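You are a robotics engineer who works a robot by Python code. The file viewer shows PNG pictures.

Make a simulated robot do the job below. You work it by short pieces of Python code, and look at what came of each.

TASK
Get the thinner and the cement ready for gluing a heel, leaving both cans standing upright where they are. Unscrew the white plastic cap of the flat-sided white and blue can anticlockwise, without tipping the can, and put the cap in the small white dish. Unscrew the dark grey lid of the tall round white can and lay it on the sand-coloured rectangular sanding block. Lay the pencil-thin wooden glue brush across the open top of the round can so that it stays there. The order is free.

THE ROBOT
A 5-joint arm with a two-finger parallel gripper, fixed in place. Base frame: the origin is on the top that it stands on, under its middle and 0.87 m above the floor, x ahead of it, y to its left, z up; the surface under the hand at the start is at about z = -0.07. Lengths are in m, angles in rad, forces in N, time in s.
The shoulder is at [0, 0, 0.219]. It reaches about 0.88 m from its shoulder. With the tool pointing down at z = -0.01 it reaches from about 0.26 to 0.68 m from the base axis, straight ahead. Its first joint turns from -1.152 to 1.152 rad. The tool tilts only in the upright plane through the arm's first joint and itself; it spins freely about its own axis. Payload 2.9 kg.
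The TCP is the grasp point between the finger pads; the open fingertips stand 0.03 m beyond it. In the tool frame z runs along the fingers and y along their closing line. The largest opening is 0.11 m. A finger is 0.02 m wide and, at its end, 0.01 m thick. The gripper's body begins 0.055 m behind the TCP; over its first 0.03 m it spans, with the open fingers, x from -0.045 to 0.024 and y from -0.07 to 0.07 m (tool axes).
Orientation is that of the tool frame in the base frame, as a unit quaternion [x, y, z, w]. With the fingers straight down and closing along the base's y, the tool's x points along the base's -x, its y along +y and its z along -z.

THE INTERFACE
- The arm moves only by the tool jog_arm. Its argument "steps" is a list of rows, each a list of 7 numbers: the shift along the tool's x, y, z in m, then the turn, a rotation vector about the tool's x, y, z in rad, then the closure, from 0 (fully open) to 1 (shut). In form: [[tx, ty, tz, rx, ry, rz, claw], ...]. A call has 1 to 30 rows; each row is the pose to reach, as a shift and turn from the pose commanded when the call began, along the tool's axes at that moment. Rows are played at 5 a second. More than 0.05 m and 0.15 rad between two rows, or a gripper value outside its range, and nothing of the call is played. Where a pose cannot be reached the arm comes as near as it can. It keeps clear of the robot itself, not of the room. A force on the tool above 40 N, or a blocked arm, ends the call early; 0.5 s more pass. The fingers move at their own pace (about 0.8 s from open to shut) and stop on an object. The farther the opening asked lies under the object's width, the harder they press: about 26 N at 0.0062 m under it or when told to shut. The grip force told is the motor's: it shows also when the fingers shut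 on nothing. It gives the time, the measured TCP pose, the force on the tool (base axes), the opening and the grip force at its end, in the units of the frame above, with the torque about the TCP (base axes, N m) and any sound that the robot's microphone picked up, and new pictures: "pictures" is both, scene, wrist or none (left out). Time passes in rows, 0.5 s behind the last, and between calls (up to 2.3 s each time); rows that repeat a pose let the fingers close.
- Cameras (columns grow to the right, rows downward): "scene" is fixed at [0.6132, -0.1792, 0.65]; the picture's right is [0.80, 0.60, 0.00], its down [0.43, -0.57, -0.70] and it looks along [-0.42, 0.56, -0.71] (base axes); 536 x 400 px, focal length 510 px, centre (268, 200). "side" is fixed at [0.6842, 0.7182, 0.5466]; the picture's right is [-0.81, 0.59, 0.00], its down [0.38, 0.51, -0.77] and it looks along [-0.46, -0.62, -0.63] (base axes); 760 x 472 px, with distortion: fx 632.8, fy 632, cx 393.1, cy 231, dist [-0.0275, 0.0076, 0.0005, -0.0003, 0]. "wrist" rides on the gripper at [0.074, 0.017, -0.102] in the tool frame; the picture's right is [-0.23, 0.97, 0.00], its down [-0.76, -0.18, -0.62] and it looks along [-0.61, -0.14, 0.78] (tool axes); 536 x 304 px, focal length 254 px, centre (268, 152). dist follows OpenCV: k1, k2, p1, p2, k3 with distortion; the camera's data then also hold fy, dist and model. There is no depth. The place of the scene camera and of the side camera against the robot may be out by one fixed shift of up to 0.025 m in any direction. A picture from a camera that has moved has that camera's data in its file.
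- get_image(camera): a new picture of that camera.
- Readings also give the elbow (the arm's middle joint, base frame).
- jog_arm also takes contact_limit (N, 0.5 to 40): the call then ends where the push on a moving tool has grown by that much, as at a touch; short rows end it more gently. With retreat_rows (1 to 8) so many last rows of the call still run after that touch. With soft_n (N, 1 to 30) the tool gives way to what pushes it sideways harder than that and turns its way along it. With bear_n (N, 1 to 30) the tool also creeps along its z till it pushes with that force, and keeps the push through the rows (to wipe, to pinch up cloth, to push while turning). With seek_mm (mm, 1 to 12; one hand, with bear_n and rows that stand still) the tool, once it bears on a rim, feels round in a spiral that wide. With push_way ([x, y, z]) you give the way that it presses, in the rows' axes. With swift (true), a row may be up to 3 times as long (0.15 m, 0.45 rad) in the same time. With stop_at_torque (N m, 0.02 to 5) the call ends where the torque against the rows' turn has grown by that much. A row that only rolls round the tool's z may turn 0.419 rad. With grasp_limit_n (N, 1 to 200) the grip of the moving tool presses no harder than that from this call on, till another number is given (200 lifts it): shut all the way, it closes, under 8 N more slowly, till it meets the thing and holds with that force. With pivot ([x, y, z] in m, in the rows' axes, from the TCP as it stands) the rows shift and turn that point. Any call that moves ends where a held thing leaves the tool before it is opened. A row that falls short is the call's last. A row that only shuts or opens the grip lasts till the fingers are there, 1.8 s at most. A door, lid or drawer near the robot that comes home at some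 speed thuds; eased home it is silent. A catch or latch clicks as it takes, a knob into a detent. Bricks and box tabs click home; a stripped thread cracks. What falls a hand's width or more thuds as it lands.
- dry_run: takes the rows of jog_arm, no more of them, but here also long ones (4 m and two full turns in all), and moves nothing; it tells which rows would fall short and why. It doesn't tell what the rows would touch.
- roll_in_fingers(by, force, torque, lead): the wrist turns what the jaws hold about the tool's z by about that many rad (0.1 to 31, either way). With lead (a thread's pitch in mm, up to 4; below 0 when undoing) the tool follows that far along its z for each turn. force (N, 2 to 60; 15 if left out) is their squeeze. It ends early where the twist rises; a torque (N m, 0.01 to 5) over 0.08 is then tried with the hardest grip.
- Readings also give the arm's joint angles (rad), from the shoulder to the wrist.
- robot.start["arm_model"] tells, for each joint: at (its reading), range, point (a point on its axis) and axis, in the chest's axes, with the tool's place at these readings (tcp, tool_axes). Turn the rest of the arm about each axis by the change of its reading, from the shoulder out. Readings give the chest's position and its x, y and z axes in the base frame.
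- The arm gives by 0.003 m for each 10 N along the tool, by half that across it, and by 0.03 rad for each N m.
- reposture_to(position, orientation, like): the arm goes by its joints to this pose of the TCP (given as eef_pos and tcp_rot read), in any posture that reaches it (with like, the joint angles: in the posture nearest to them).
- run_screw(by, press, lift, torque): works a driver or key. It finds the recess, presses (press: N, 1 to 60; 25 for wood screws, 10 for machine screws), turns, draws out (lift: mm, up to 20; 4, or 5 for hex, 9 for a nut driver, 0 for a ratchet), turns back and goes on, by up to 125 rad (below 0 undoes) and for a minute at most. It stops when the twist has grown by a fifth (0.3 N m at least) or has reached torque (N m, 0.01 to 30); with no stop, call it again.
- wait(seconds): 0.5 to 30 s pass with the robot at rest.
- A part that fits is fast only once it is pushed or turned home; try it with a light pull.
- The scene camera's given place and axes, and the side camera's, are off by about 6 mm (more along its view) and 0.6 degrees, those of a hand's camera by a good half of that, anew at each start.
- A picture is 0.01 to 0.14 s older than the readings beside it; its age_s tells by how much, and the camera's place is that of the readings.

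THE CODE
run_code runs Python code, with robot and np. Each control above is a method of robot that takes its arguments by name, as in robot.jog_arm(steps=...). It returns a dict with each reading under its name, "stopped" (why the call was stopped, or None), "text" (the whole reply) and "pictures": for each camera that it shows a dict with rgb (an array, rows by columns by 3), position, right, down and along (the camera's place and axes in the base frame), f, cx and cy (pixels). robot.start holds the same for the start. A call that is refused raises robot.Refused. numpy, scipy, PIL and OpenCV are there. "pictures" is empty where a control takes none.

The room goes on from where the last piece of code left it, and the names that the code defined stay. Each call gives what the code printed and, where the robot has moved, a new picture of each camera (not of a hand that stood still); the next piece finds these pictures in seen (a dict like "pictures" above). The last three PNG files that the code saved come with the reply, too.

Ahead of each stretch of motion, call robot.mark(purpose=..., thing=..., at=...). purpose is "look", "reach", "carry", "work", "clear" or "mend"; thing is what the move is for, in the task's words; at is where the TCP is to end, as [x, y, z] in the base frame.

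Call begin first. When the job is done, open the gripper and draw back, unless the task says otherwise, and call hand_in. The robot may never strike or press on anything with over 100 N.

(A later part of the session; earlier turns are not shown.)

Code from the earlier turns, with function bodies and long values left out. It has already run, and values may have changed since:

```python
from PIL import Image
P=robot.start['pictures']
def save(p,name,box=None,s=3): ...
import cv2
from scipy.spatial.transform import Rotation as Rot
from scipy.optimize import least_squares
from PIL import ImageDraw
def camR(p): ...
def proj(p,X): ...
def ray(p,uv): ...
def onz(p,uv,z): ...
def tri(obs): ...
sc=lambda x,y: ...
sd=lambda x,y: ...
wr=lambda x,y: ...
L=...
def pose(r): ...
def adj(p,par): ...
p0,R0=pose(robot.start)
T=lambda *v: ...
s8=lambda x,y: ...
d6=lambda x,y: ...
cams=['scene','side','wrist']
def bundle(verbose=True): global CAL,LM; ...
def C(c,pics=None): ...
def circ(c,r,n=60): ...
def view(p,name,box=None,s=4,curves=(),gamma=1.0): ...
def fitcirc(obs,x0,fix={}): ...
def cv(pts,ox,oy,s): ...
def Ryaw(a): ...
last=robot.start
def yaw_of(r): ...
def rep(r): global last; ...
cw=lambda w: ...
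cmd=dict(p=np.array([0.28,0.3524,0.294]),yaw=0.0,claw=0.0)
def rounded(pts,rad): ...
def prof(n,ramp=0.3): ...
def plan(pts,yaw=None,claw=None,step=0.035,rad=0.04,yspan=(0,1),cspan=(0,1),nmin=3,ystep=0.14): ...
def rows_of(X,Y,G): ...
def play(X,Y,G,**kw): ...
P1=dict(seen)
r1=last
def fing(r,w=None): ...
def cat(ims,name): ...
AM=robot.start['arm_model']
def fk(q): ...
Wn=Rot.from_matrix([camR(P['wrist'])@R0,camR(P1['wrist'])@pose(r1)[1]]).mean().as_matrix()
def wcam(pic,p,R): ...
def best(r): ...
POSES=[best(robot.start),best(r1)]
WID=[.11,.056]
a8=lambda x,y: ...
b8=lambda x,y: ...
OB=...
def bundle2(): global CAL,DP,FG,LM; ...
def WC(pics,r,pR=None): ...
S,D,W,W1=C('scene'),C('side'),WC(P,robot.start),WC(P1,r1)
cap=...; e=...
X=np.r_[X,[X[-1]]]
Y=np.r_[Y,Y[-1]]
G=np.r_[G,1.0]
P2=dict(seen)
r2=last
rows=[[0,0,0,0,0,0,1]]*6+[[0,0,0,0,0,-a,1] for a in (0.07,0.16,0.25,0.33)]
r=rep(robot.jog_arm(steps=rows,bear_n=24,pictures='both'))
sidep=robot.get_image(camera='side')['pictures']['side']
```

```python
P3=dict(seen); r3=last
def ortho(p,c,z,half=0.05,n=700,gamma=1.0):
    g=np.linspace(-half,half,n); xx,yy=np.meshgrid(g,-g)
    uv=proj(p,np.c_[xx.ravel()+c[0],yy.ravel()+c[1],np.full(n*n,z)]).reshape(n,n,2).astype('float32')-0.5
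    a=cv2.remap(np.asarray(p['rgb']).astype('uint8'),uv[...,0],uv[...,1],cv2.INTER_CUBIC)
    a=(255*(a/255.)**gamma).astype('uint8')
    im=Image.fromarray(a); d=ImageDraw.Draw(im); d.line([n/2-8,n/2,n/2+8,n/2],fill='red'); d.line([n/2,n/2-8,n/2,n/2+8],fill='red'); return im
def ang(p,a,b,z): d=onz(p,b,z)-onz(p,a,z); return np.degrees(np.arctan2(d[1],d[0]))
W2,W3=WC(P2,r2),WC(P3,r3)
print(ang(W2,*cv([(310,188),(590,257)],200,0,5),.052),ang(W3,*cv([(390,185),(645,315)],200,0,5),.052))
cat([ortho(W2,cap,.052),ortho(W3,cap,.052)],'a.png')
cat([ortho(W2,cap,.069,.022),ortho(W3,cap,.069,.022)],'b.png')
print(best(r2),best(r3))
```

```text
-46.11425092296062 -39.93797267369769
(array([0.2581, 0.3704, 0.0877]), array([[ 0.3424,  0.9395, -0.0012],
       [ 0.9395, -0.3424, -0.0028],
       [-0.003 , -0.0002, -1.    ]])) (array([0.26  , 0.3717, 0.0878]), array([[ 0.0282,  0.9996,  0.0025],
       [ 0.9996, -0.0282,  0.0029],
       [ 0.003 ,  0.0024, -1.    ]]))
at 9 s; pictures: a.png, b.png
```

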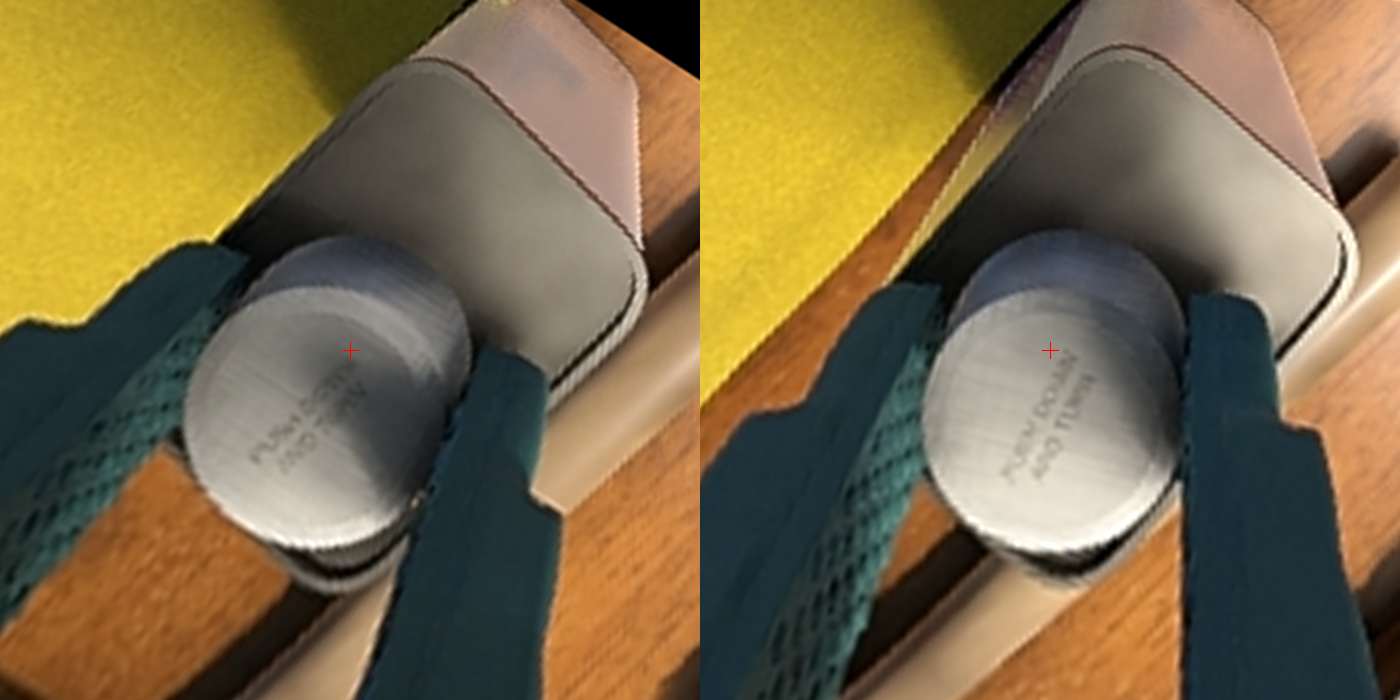

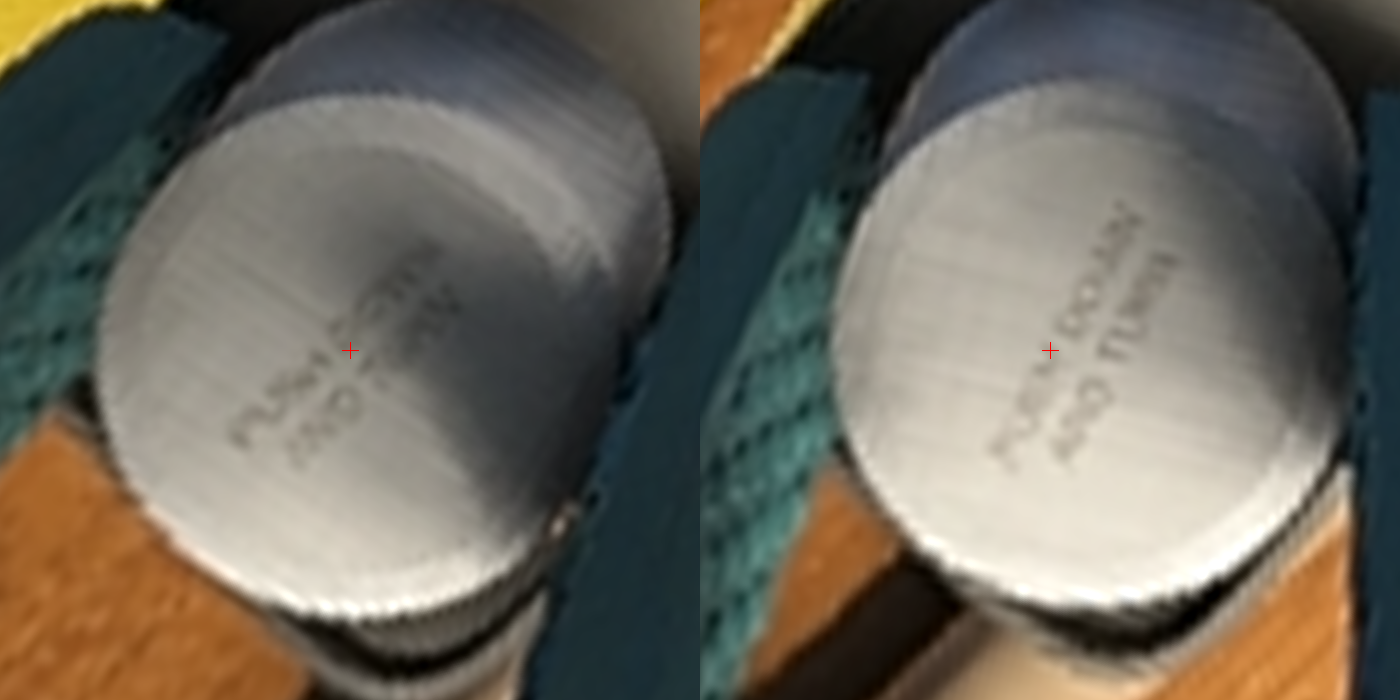

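```python
Rm=pose(last)[1]; sh_=Rm.T@np.array([-0.0003,-0.0006,0])
rows=[[sh_[0],sh_[1],0,0,0,0,1]]*2+[[sh_[0],sh_[1],0,0,0,-a,1] for a in (0.06,0.13,0.20,0.26)]
r=rep(robot.jog_arm(steps=[list(map(float,x)) for x in rows],bear_n=29,pictures='both'))
P4=r['pictures']; r4=r; W4=WC(P4,r4)
cat([ortho(W3,cap,.052),ortho(W4,cap,.052)],'a.png')
```

```text
t: 11.1
eef_pos: [0.2599, 0.3718, 0.0882]
tcp_rot: [0.62, 0.785, 0.004, 0.0]
wrist_force: [2.7, -4.3, 28.0]
moment: [-0.1, 0.04, -0.05]
width: 0.0323
grasp_force: 25.9
joint angles: [-0.96, 0.497, 0.0, 1.843, 0.0, 0.792, 2.299]
elbow: [0.1083, 0.1548, 0.504]
joints allow a turn about the tool's z of: [0.698, -5.236]
chest position: [0.0004, 0.0008, 0.2202]
chest axes: [[1.0, 0.0, 0.0002], [0.0, 1.0, 0.0003], [-0.0002, -0.0003, 1.0]]
yaw deg -76.6 toolz [ 0.005   0.0063 -1.    ]
at 11 s; pictures: scene, wrist, side, a.png
```

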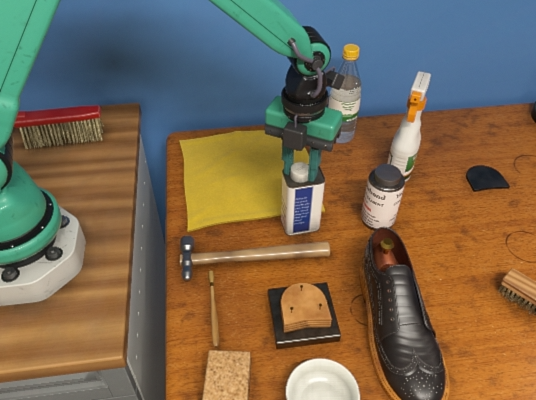

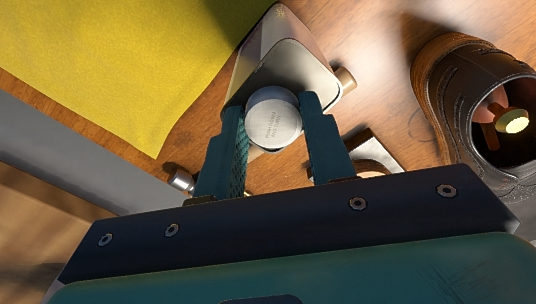

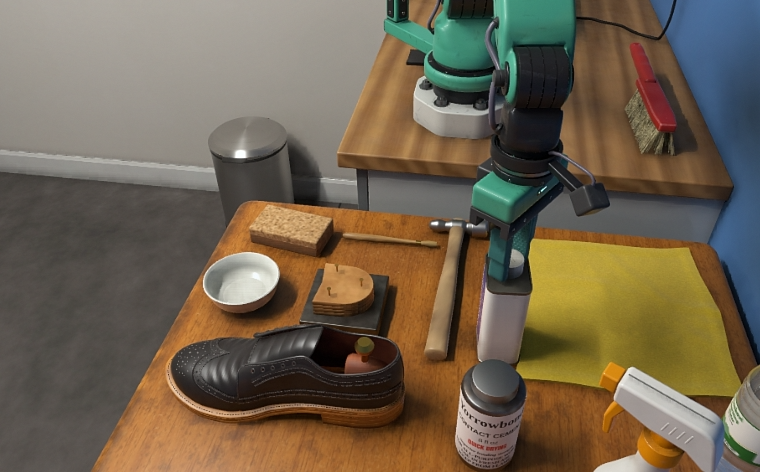

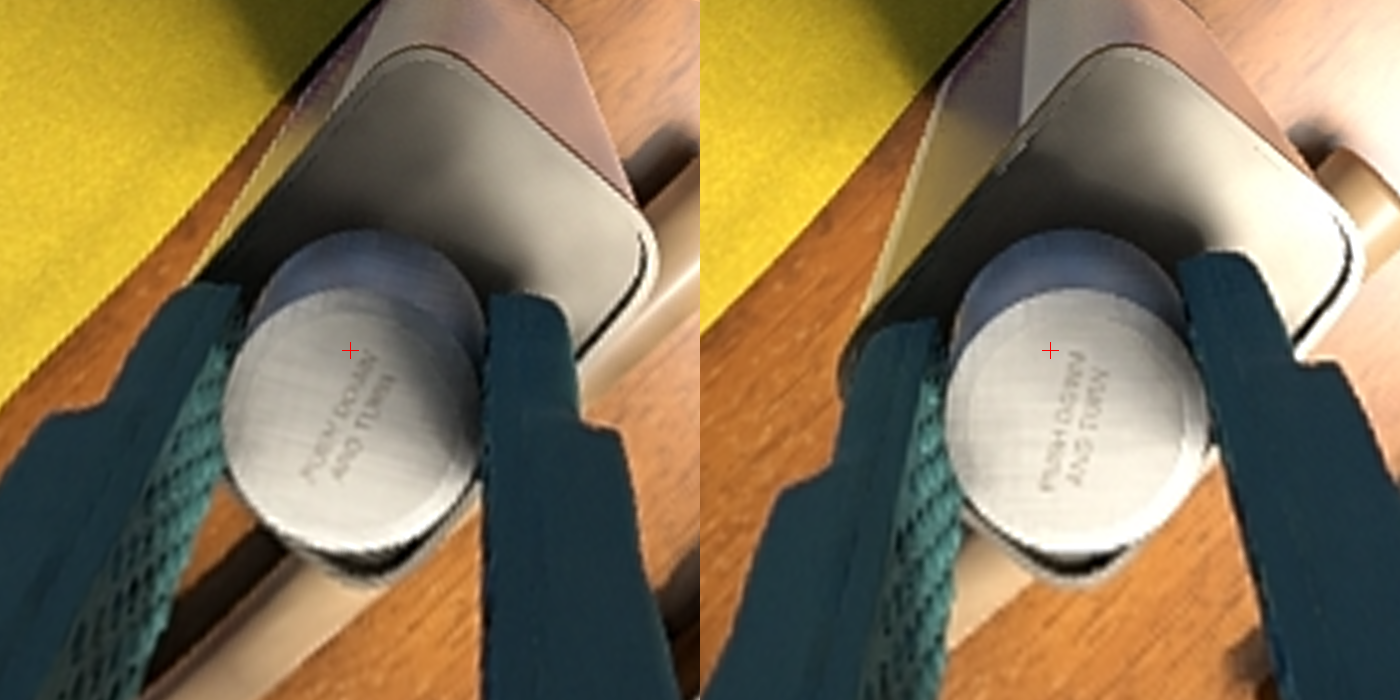

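```python
A=5.2*prof(20,0.15)
r=rep(robot.jog_arm(steps=[[0,0,0,0,0,-float(a),1] for a in A],bear_n=22,stop_at_torque=0.25,pictures='both'))
P5=r['pictures']; r5=r; W5=WC(P5,r5); print(best(r)[0])
cat([ortho(W4,cap,.052),ortho(W5,cap,.052)],'a.png')
sidep5=robot.get_image(camera='side')['pictures']['side']
cat([view(P2['side'],None,(465,225,555,370),6),view(sidep5,None,(465,225,555,370),6)],'b.png')
```

```text
t: 16.3
eef_pos: [0.2606, 0.3708, 0.0909]
tcp_rot: [0.936, 0.353, 0.002, -0.002]
wrist_force: [1.9, -2.9, 22.5]
moment: [-0.13, -0.04, -0.05]
width: 0.0323
grasp_force: 25.7
joint angles: [-0.96, 0.494, 0.0, 1.838, 0.0, 0.805, -2.904]
elbow: [0.1061, 0.1523, 0.5027]
joints allow a turn about the tool's z of: [5.76, 0.0]
chest position: [0.0004, 0.0008, 0.2202]
chest axes: [[1.0, 0.0, 0.0002], [0.0, 1.0, 0.0002], [-0.0002, -0.0002, 1.0]]
yaw deg 221.33 toolz [ 0.0023  0.0052 -1.    ]
[0.2605 0.3714 0.0905]
at 16 s; pictures: scene, wrist, side, a.png, b.png
```

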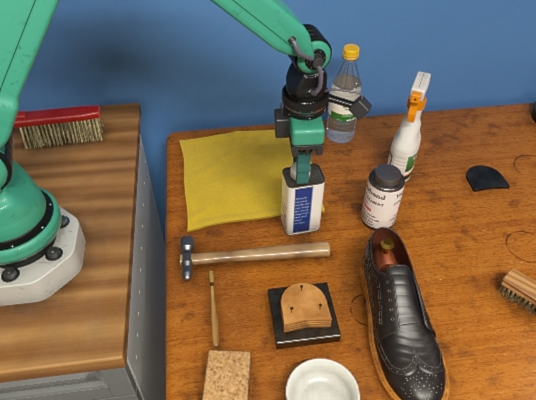

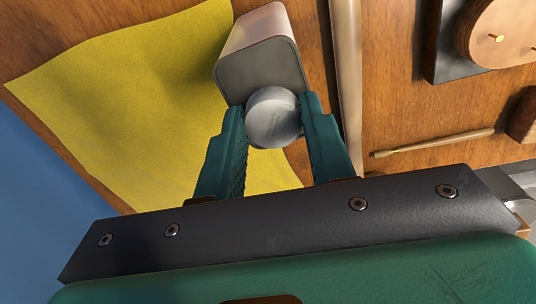

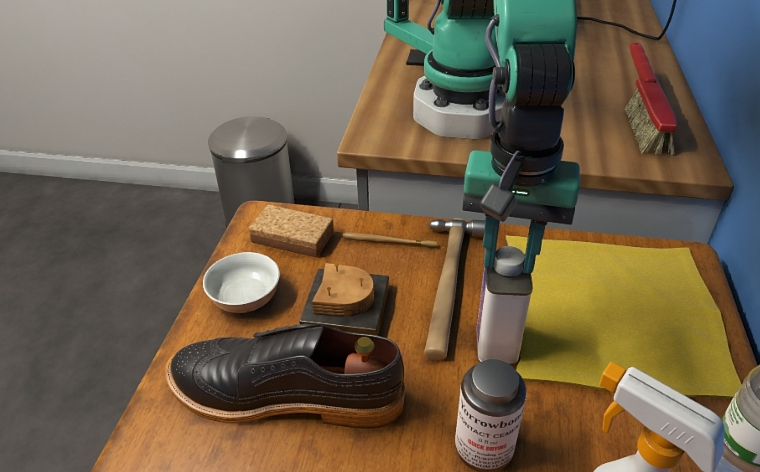

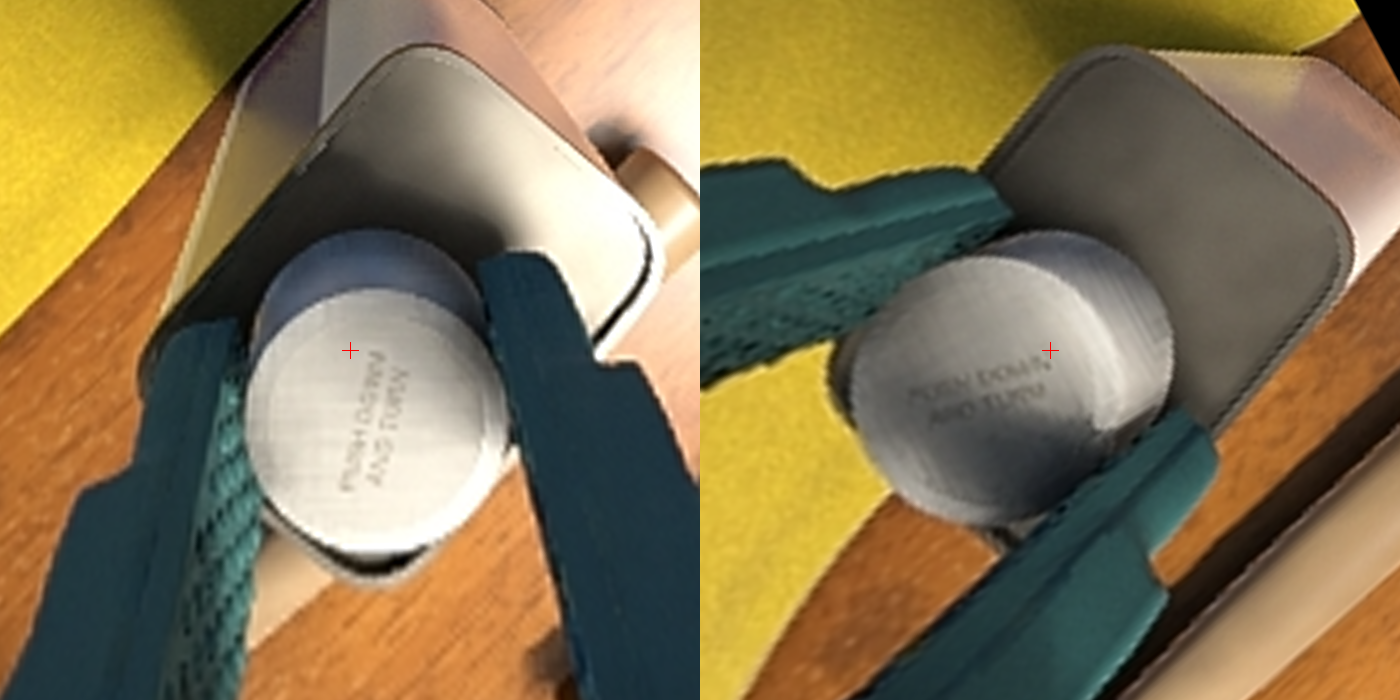

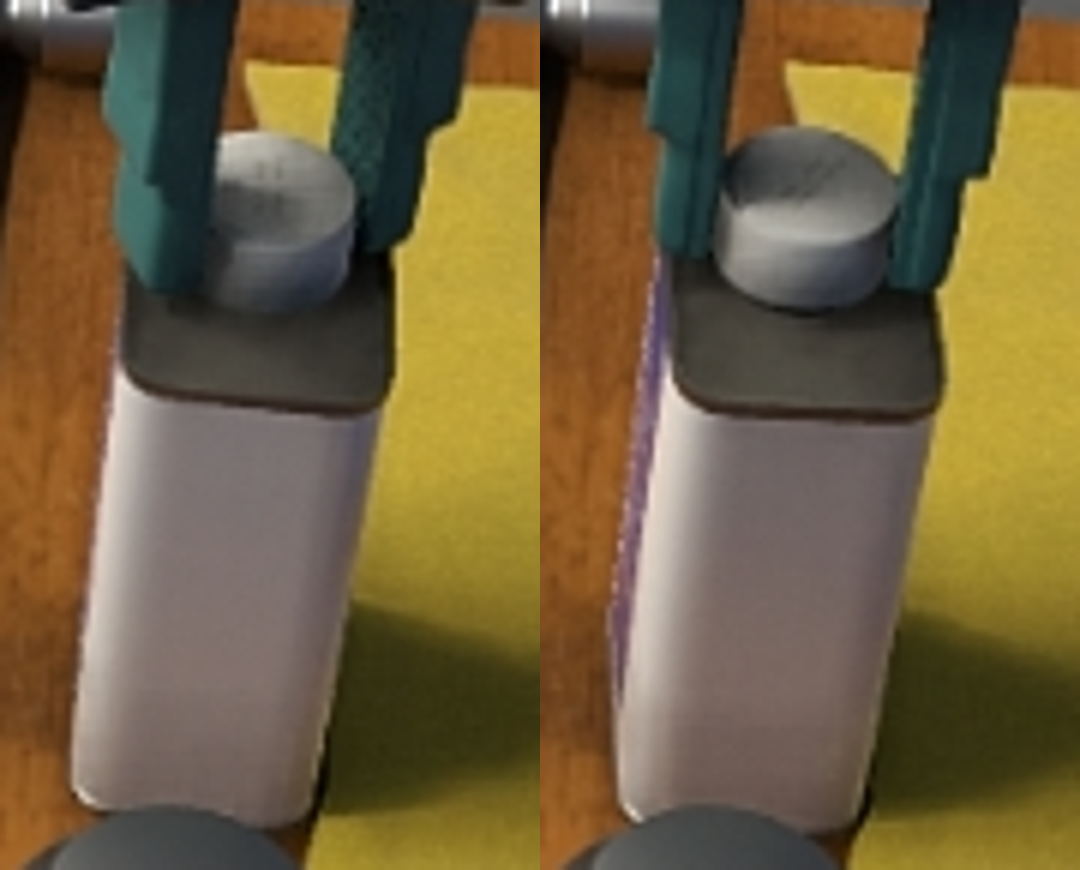

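```python
rows=[[0,0,-z,0,0,0,1] for z in (0.003,0.006,0.008,0.0095,0.0095,0.0095)]
r=rep(robot.jog_arm(steps=rows,pictures='both'))
P6=r['pictures']; r6=r; W6=WC(P6,r6); print(best(r)[0])
sidep6=robot.get_image(camera='side')['pictures']['side']
cat([view(sidep5,None,(465,225,555,370),7),view(sidep6,None,(465,225,555,370),7)],'b.png')
cat([view(P5['wrist'],None,(200,0,360,170),5),view(P6['wrist'],None,(200,0,360,170),5)],'a.png')
```

```text
t: 17.5
eef_pos: [0.258, 0.3714, 0.0898]
tcp_rot: [0.935, 0.355, 0.002, -0.001]
wrist_force: [2.4, 0.1, 3.0]
mean force: [1.77, 0.94, 2.97]
moment: [0.03, -0.23, 0.02]
width: 0.0323
grasp_force: 25.9
joint angles: [-0.962, 0.49, 0.0, 1.845, 0.0, 0.801, -2.906]
elbow: [0.1061, 0.1525, 0.5075]
joints allow a turn about the tool's z of: [5.76, 0.0]
chest position: [0.0004, 0.0008, 0.2202]
chest axes: [[1.0, 0.0, 0.0], [0.0, 1.0, 0.0], [0.0, 0.0, 1.0]]
yaw deg 221.58 toolz [ 0.003   0.0033 -1.    ]
[0.2583 0.3713 0.0899]
at 18 s; pictures: scene, wrist, side, b.png, a.png
```

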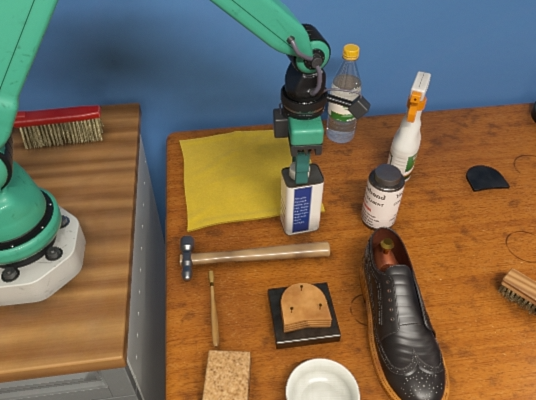

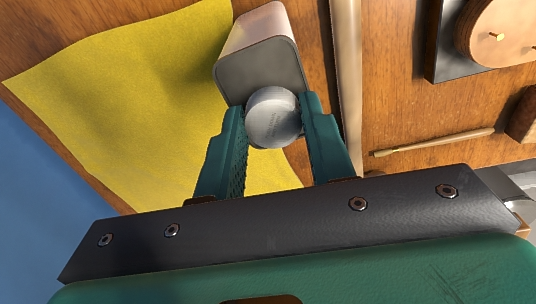

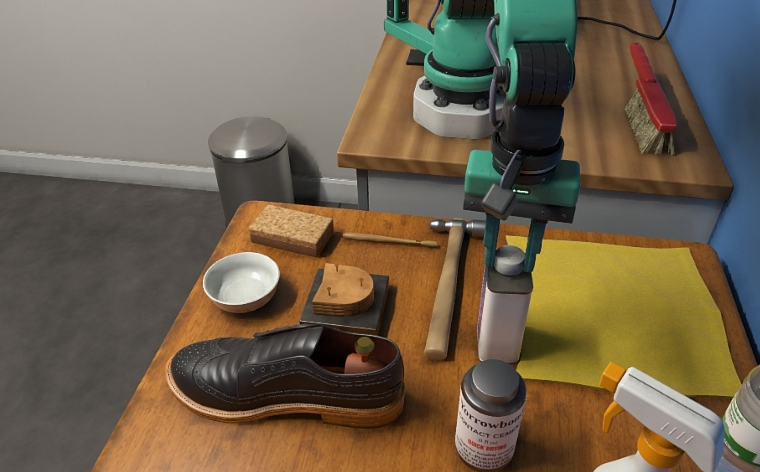

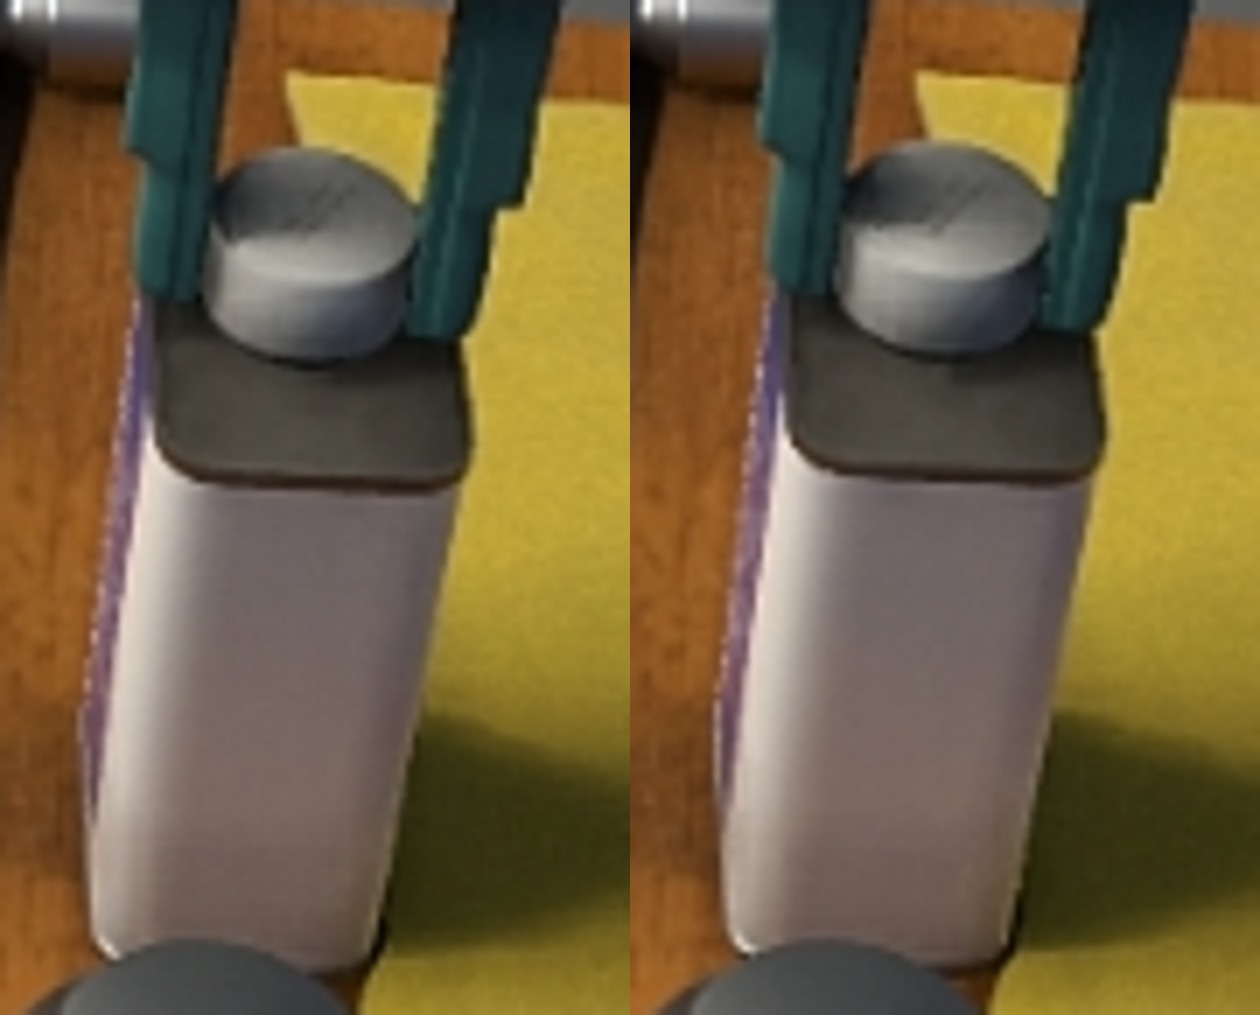

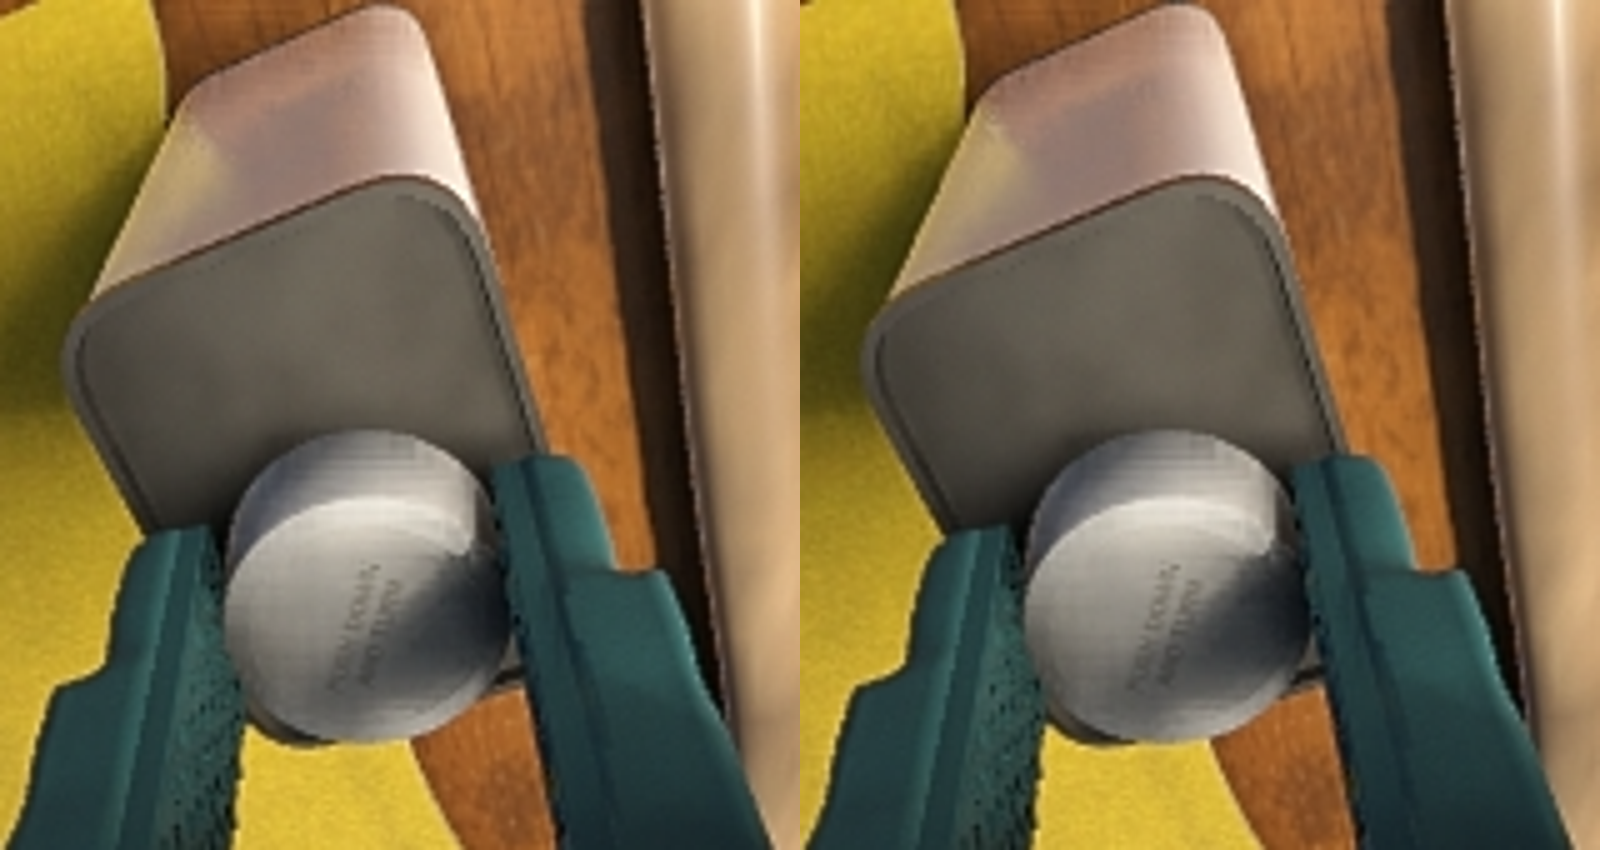

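```python
Rm=pose(last)[1]; s_=Rm.T@np.array([0.0006,0.0006,0])
rows=[[float(s_[0]),float(s_[1]),-z,0,0,0,1] for z in (0.0025,0.0045,0.0045,0.0045)]
r=rep(robot.jog_arm(steps=rows,pictures='both'))
P7=r['pictures']; r7=r; print(best(r)[0])
sidep7=robot.get_image(camera='side')['pictures']['side']
cat([view(sidep6,None,(465,225,555,370),7),view(sidep7,None,(465,225,555,370),7)],'b.png')
cat([view(P6['wrist'],None,(200,0,360,170),5),view(P7['wrist'],None,(200,0,360,170),5)],'a.png')
```

```text
t: 18.4
eef_pos: [0.2581, 0.3702, 0.0915]
tcp_rot: [0.935, 0.355, -0.001, 0.0]
wrist_force: [0.4, 0.4, -3.5]
mean force: [-0.28, 0.27, -2.81]
moment: [-0.03, 0.01, -0.02]
width: 0.0323
grasp_force: 26.0
joint angles: [-0.963, 0.489, 0.0, 1.841, 0.0, 0.813, -2.906]
elbow: [0.1062, 0.1526, 0.5085]
joints allow a turn about the tool's z of: [5.76, 0.0]
chest position: [0.0004, 0.0008, 0.2202]
chest axes: [[1.0, 0.0, 0.0], [0.0, 1.0, 0.0], [0.0, 0.0, 1.0]]
yaw deg 221.58 toolz [-0.0019 -0.0007 -1.    ]
[0.258  0.3706 0.0915]
at 18 s; pictures: scene, wrist, side, b.png, a.png
```

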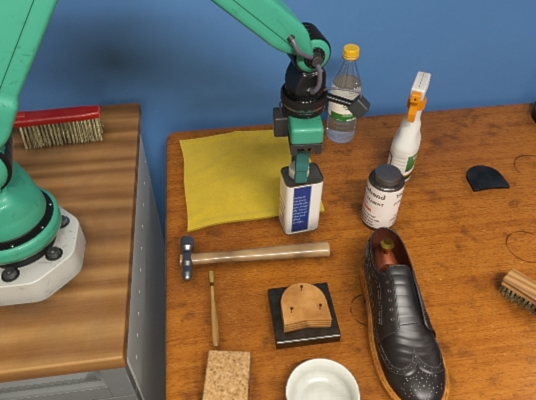

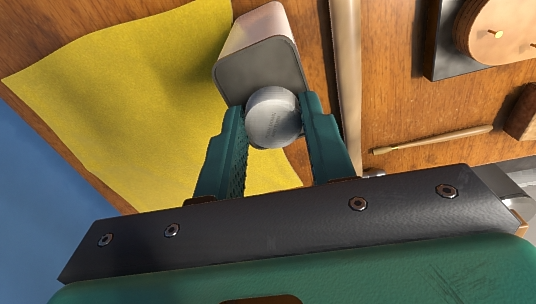

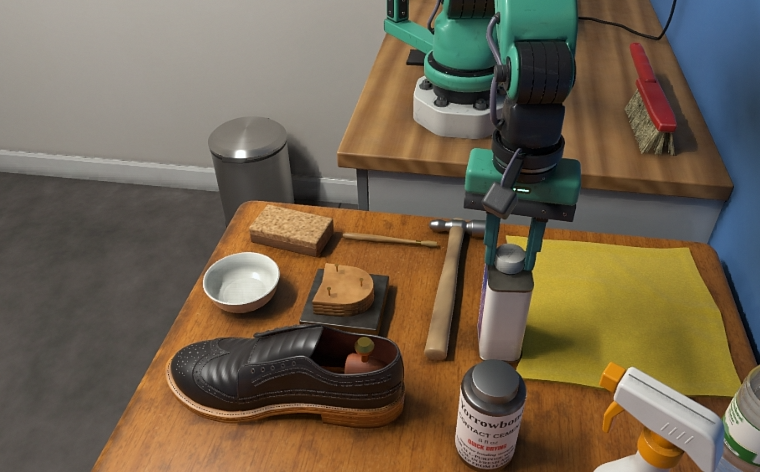

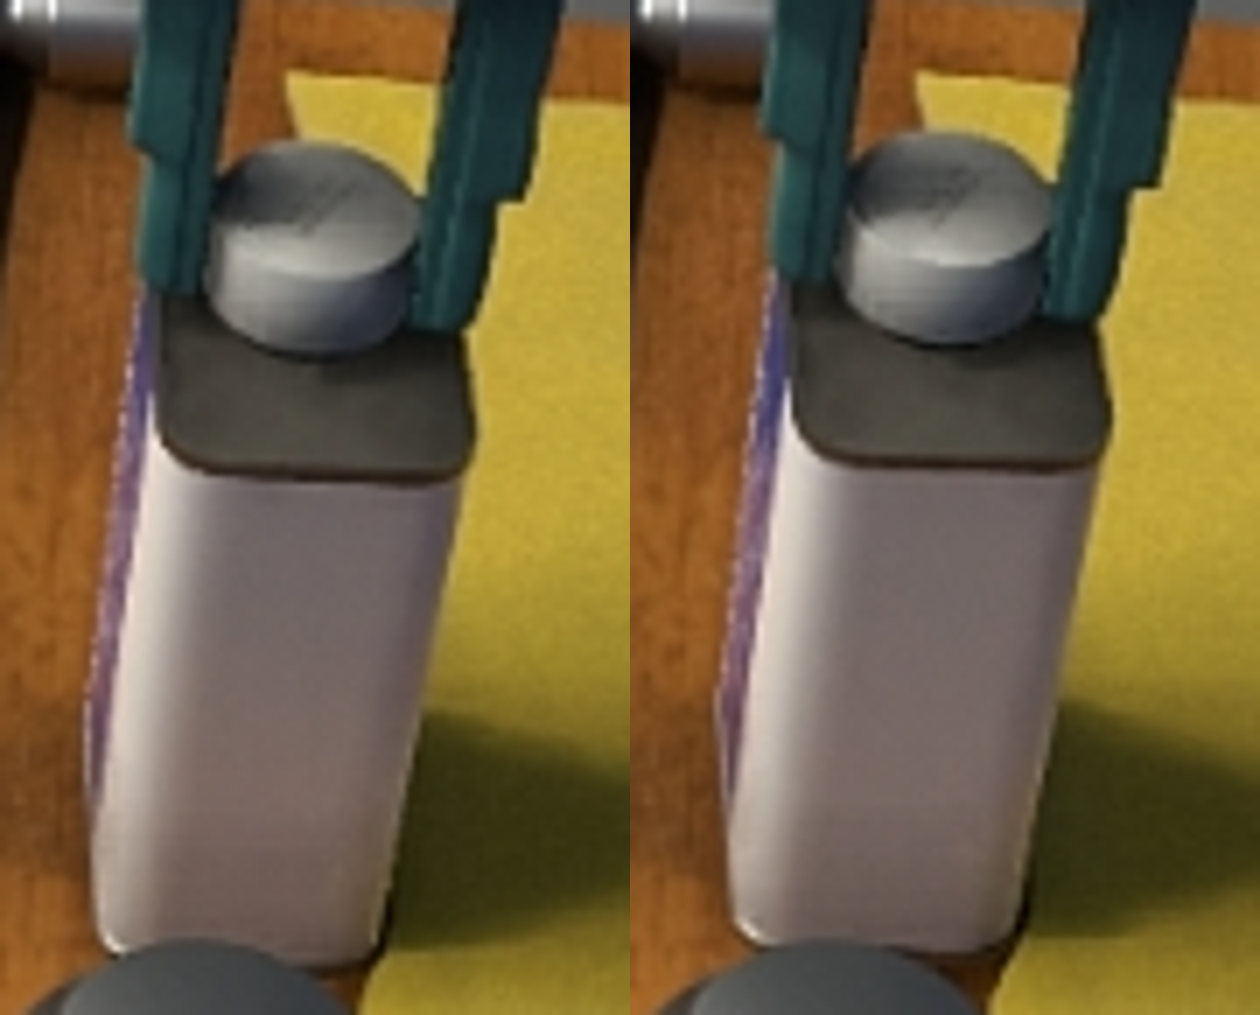

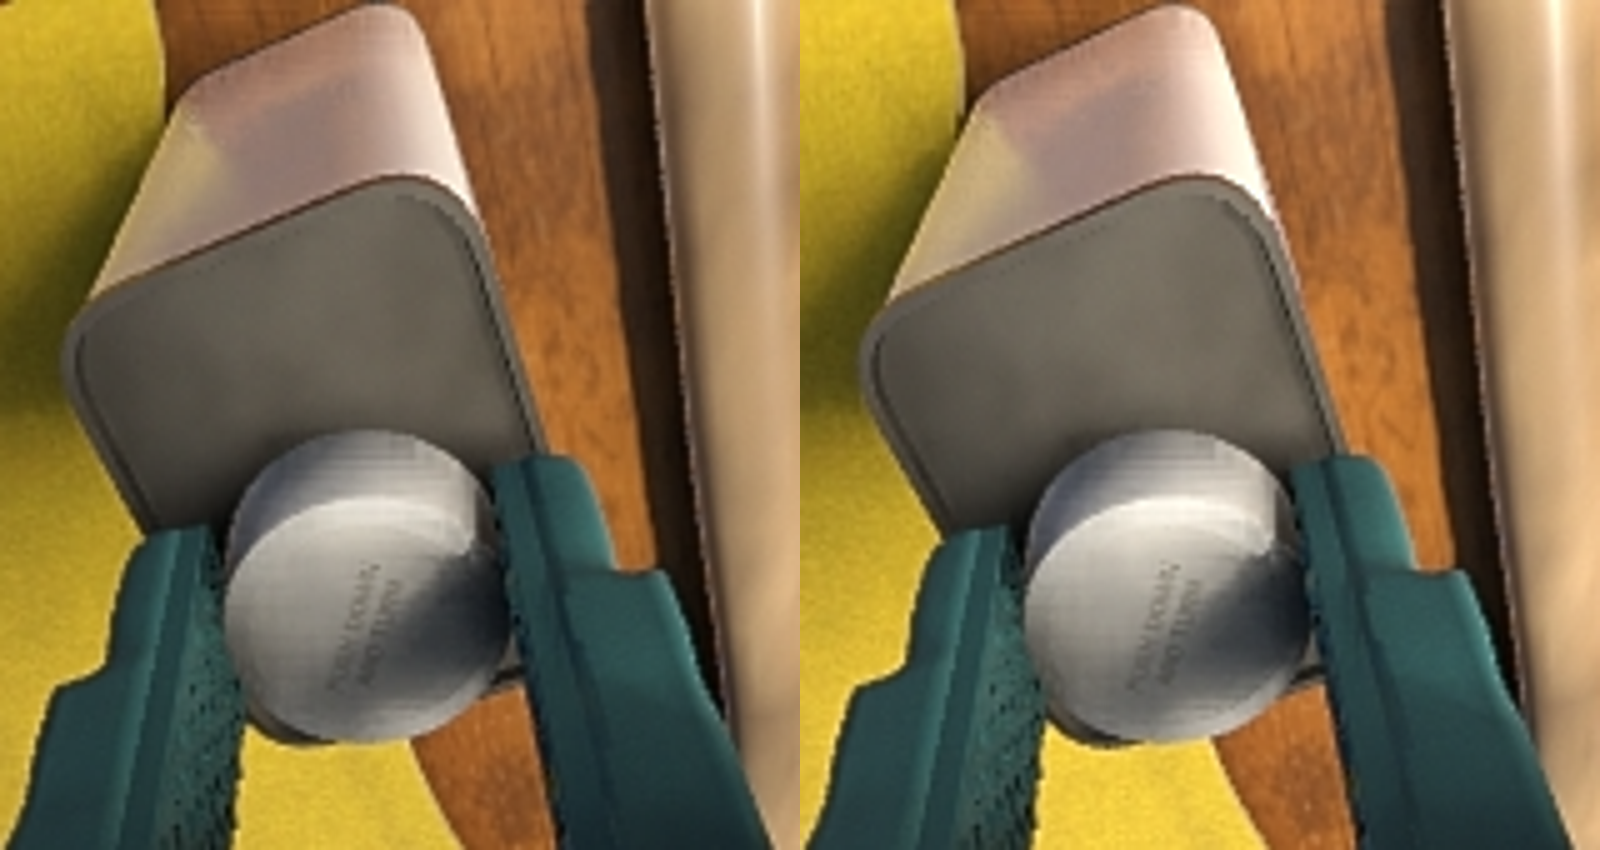

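```python
o=cw(0.048)
rows=[[0,0,.002,0,0,0,1],[0,0,.0035,0,0,0,1],[0,0,.0035,0,0,0,o]]+[[0,0,.0035-0.0005*a/5.76,0,0,float(a),o] for a in 5.76*prof(17,0.15)]
r=rep(robot.jog_arm(steps=[list(map(float,x)) for x in rows],pictures='both'))
P8=r['pictures']; r8=r; print(best(r)[0]); W8=WC(P8,r8)
c=best(r)[0]
cat([ortho(W8,c,.072,.025),ortho(W8,cap,.052)],'a.png')
```

```text
t: 23.4
eef_pos: [0.2575, 0.3716, 0.0899]
tcp_rot: [0.812, 0.584, -0.001, 0.0]
wrist_force: [0.6, 0.1, 0.2]
moment: [0.01, -0.03, 0.03]
width: 0.0486
grasp_force: 0.0
joint angles: [-0.963, 0.492, 0.0, 1.841, 0.0, 0.81, 2.859]
elbow: [0.1053, 0.1537, 0.5034]
joints allow a turn about the tool's z of: [0.0, -5.76]
chest position: [0.0004, 0.0008, 0.2202]
chest axes: [[1.0, 0.0, 0.0], [0.0, 1.0, 0.0], [0.0, 0.0, 1.0]]
yaw deg -108.55 toolz [-0.0016 -0.0012 -1.    ]
[0.2578 0.3713 0.09  ]
at 23 s; pictures: scene, wrist, side, a.png
```

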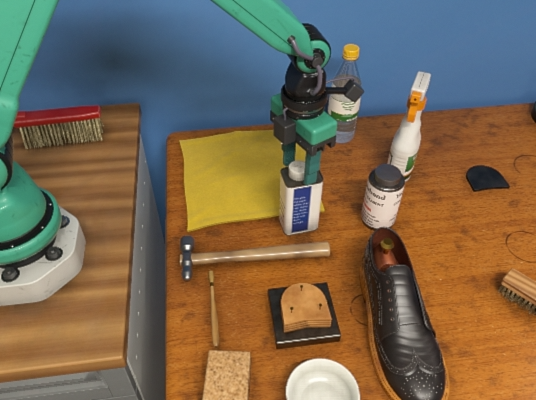

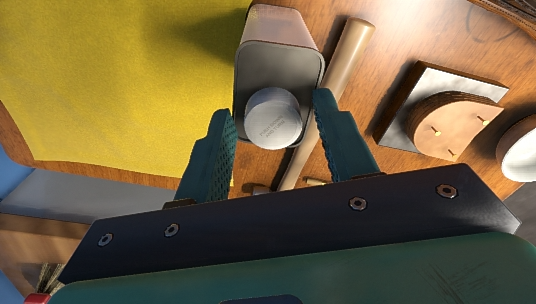

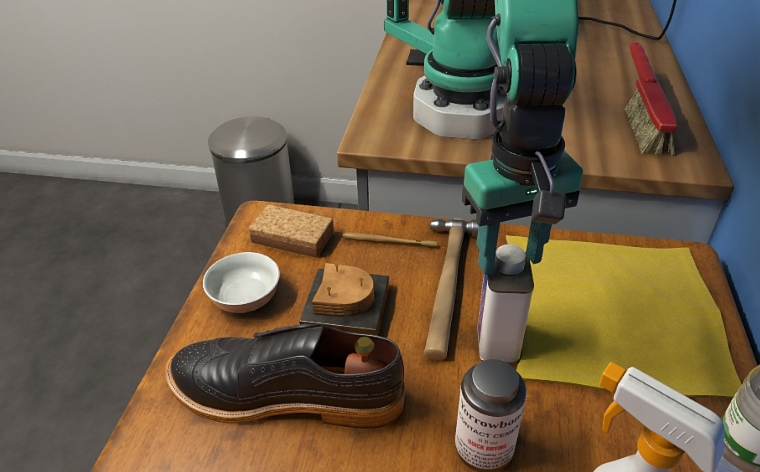

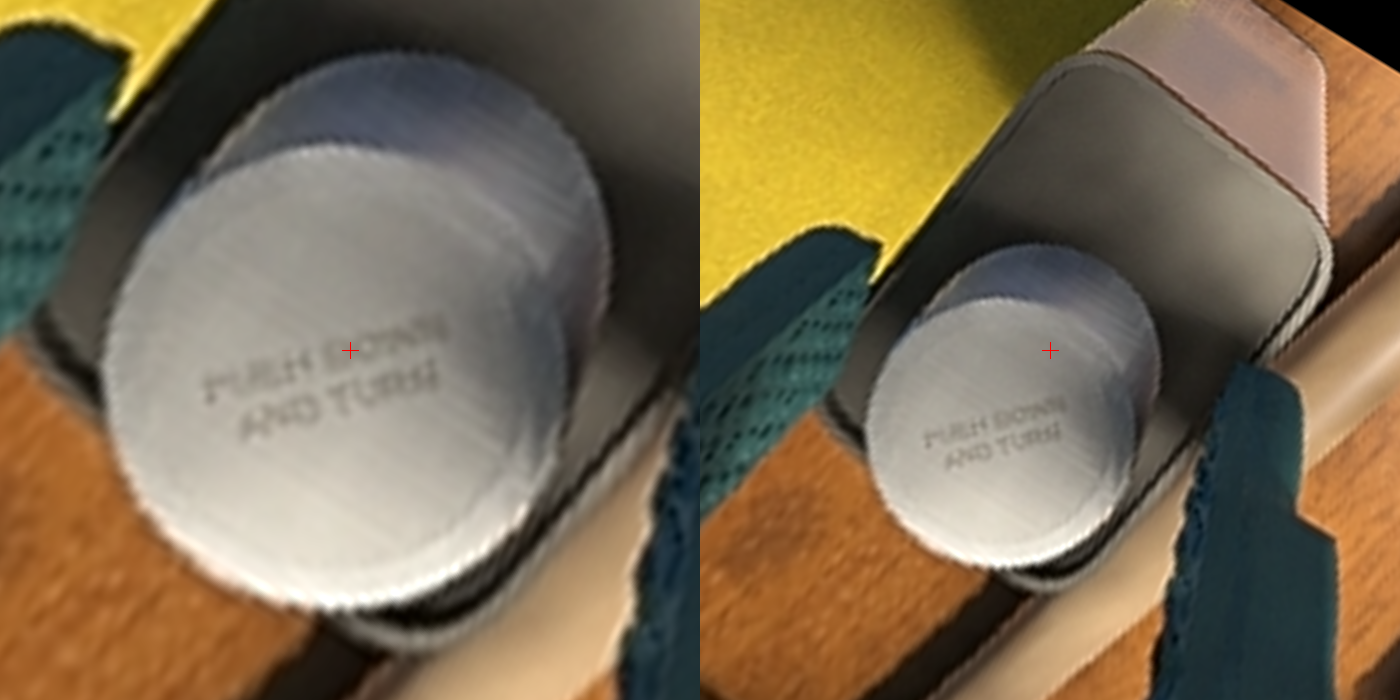

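```python
Rm=pose(last)[1]; s_=Rm.T@np.array([-0.0011,-0.0016,0])
r=rep(robot.jog_arm(steps=[[float(s_[0]),float(s_[1]),0,0,0,0,o],[float(s_[0]),float(s_[1]),0,0,0,0,1]])); print(best(r)[0])
s_=Rm.T@np.array([-0.0006,-0.0009,0])
rows=[[0,0,0,0,0,0,1]]*2+[[s_[0],s_[1],0,0,0,0,1]]*2+[[s_[0],s_[1],0,0,0,-a,1] for a in 5.74*prof(22,0.15)]
r=rep(robot.jog_arm(steps=[list(map(float,x)) for x in rows],bear_n=22,stop_at_torque=0.25,pictures='both'))
P9=r['pictures']; r9=r; print(best(r)[0]); W9=WC(P9,r9)
cat([ortho(W5,cap,.052),ortho(W9,cap,.052)],'a.png')
sidep9=robot.get_image(camera='side')['pictures']['side']
cat([view(sidep5,None,(465,225,555,370),7),view(sidep9,None,(465,225,555,370),7)],'b.png')
```

```text
t: 24.3
eef_pos: [0.2563, 0.3695, 0.0905]
tcp_rot: [0.811, 0.585, 0.001, 0.001]
wrist_force: [0.1, -0.1, 0.5]
moment: [0.02, -0.02, -0.06]
width: 0.0327
grasp_force: 26.1
joint angles: [-0.963, 0.489, 0.0, 1.848, 0.0, 0.806, 2.852]
elbow: [0.1042, 0.1503, 0.5053]
joints allow a turn about the tool's z of: [0.0, -5.76]
chest position: [0.0004, 0.0008, 0.2202]
chest axes: [[1.0, 0.0, 0.0], [0.0, 1.0, 0.0], [0.0, 0.0, 1.0]]
yaw deg -108.39 toolz [ 0.0028 -0.0005 -1.    ]
[0.2567 0.3696 0.0901]
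t: 30.8
eef_pos: [0.2575, 0.3699, 0.0913]
tcp_rot: [0.939, 0.344, 0.002, -0.002]
wrist_force: [-1.6, -2.4, 22.0]
moment: [0.08, 0.13, -0.05]
width: 0.0327
grasp_force: 25.4
joint angles: [-0.963, 0.487, 0.0, 1.85, 0.0, 0.799, -2.882]
elbow: [0.1045, 0.152, 0.5088]
joints allow a turn about the tool's z of: [5.76, 0.0]
chest position: [0.0004, 0.0008, 0.2202]
chest axes: [[1.0, 0.0, 0.0001], [0.0, 1.0, 0.0002], [-0.0001, -0.0002, 1.0]]
yaw deg 220.24 toolz [ 0.0024  0.0051 -1.    ]
[0.2575 0.3702 0.0907]
at 31 s; pictures: scene, wrist, side, a.png, b.png
```

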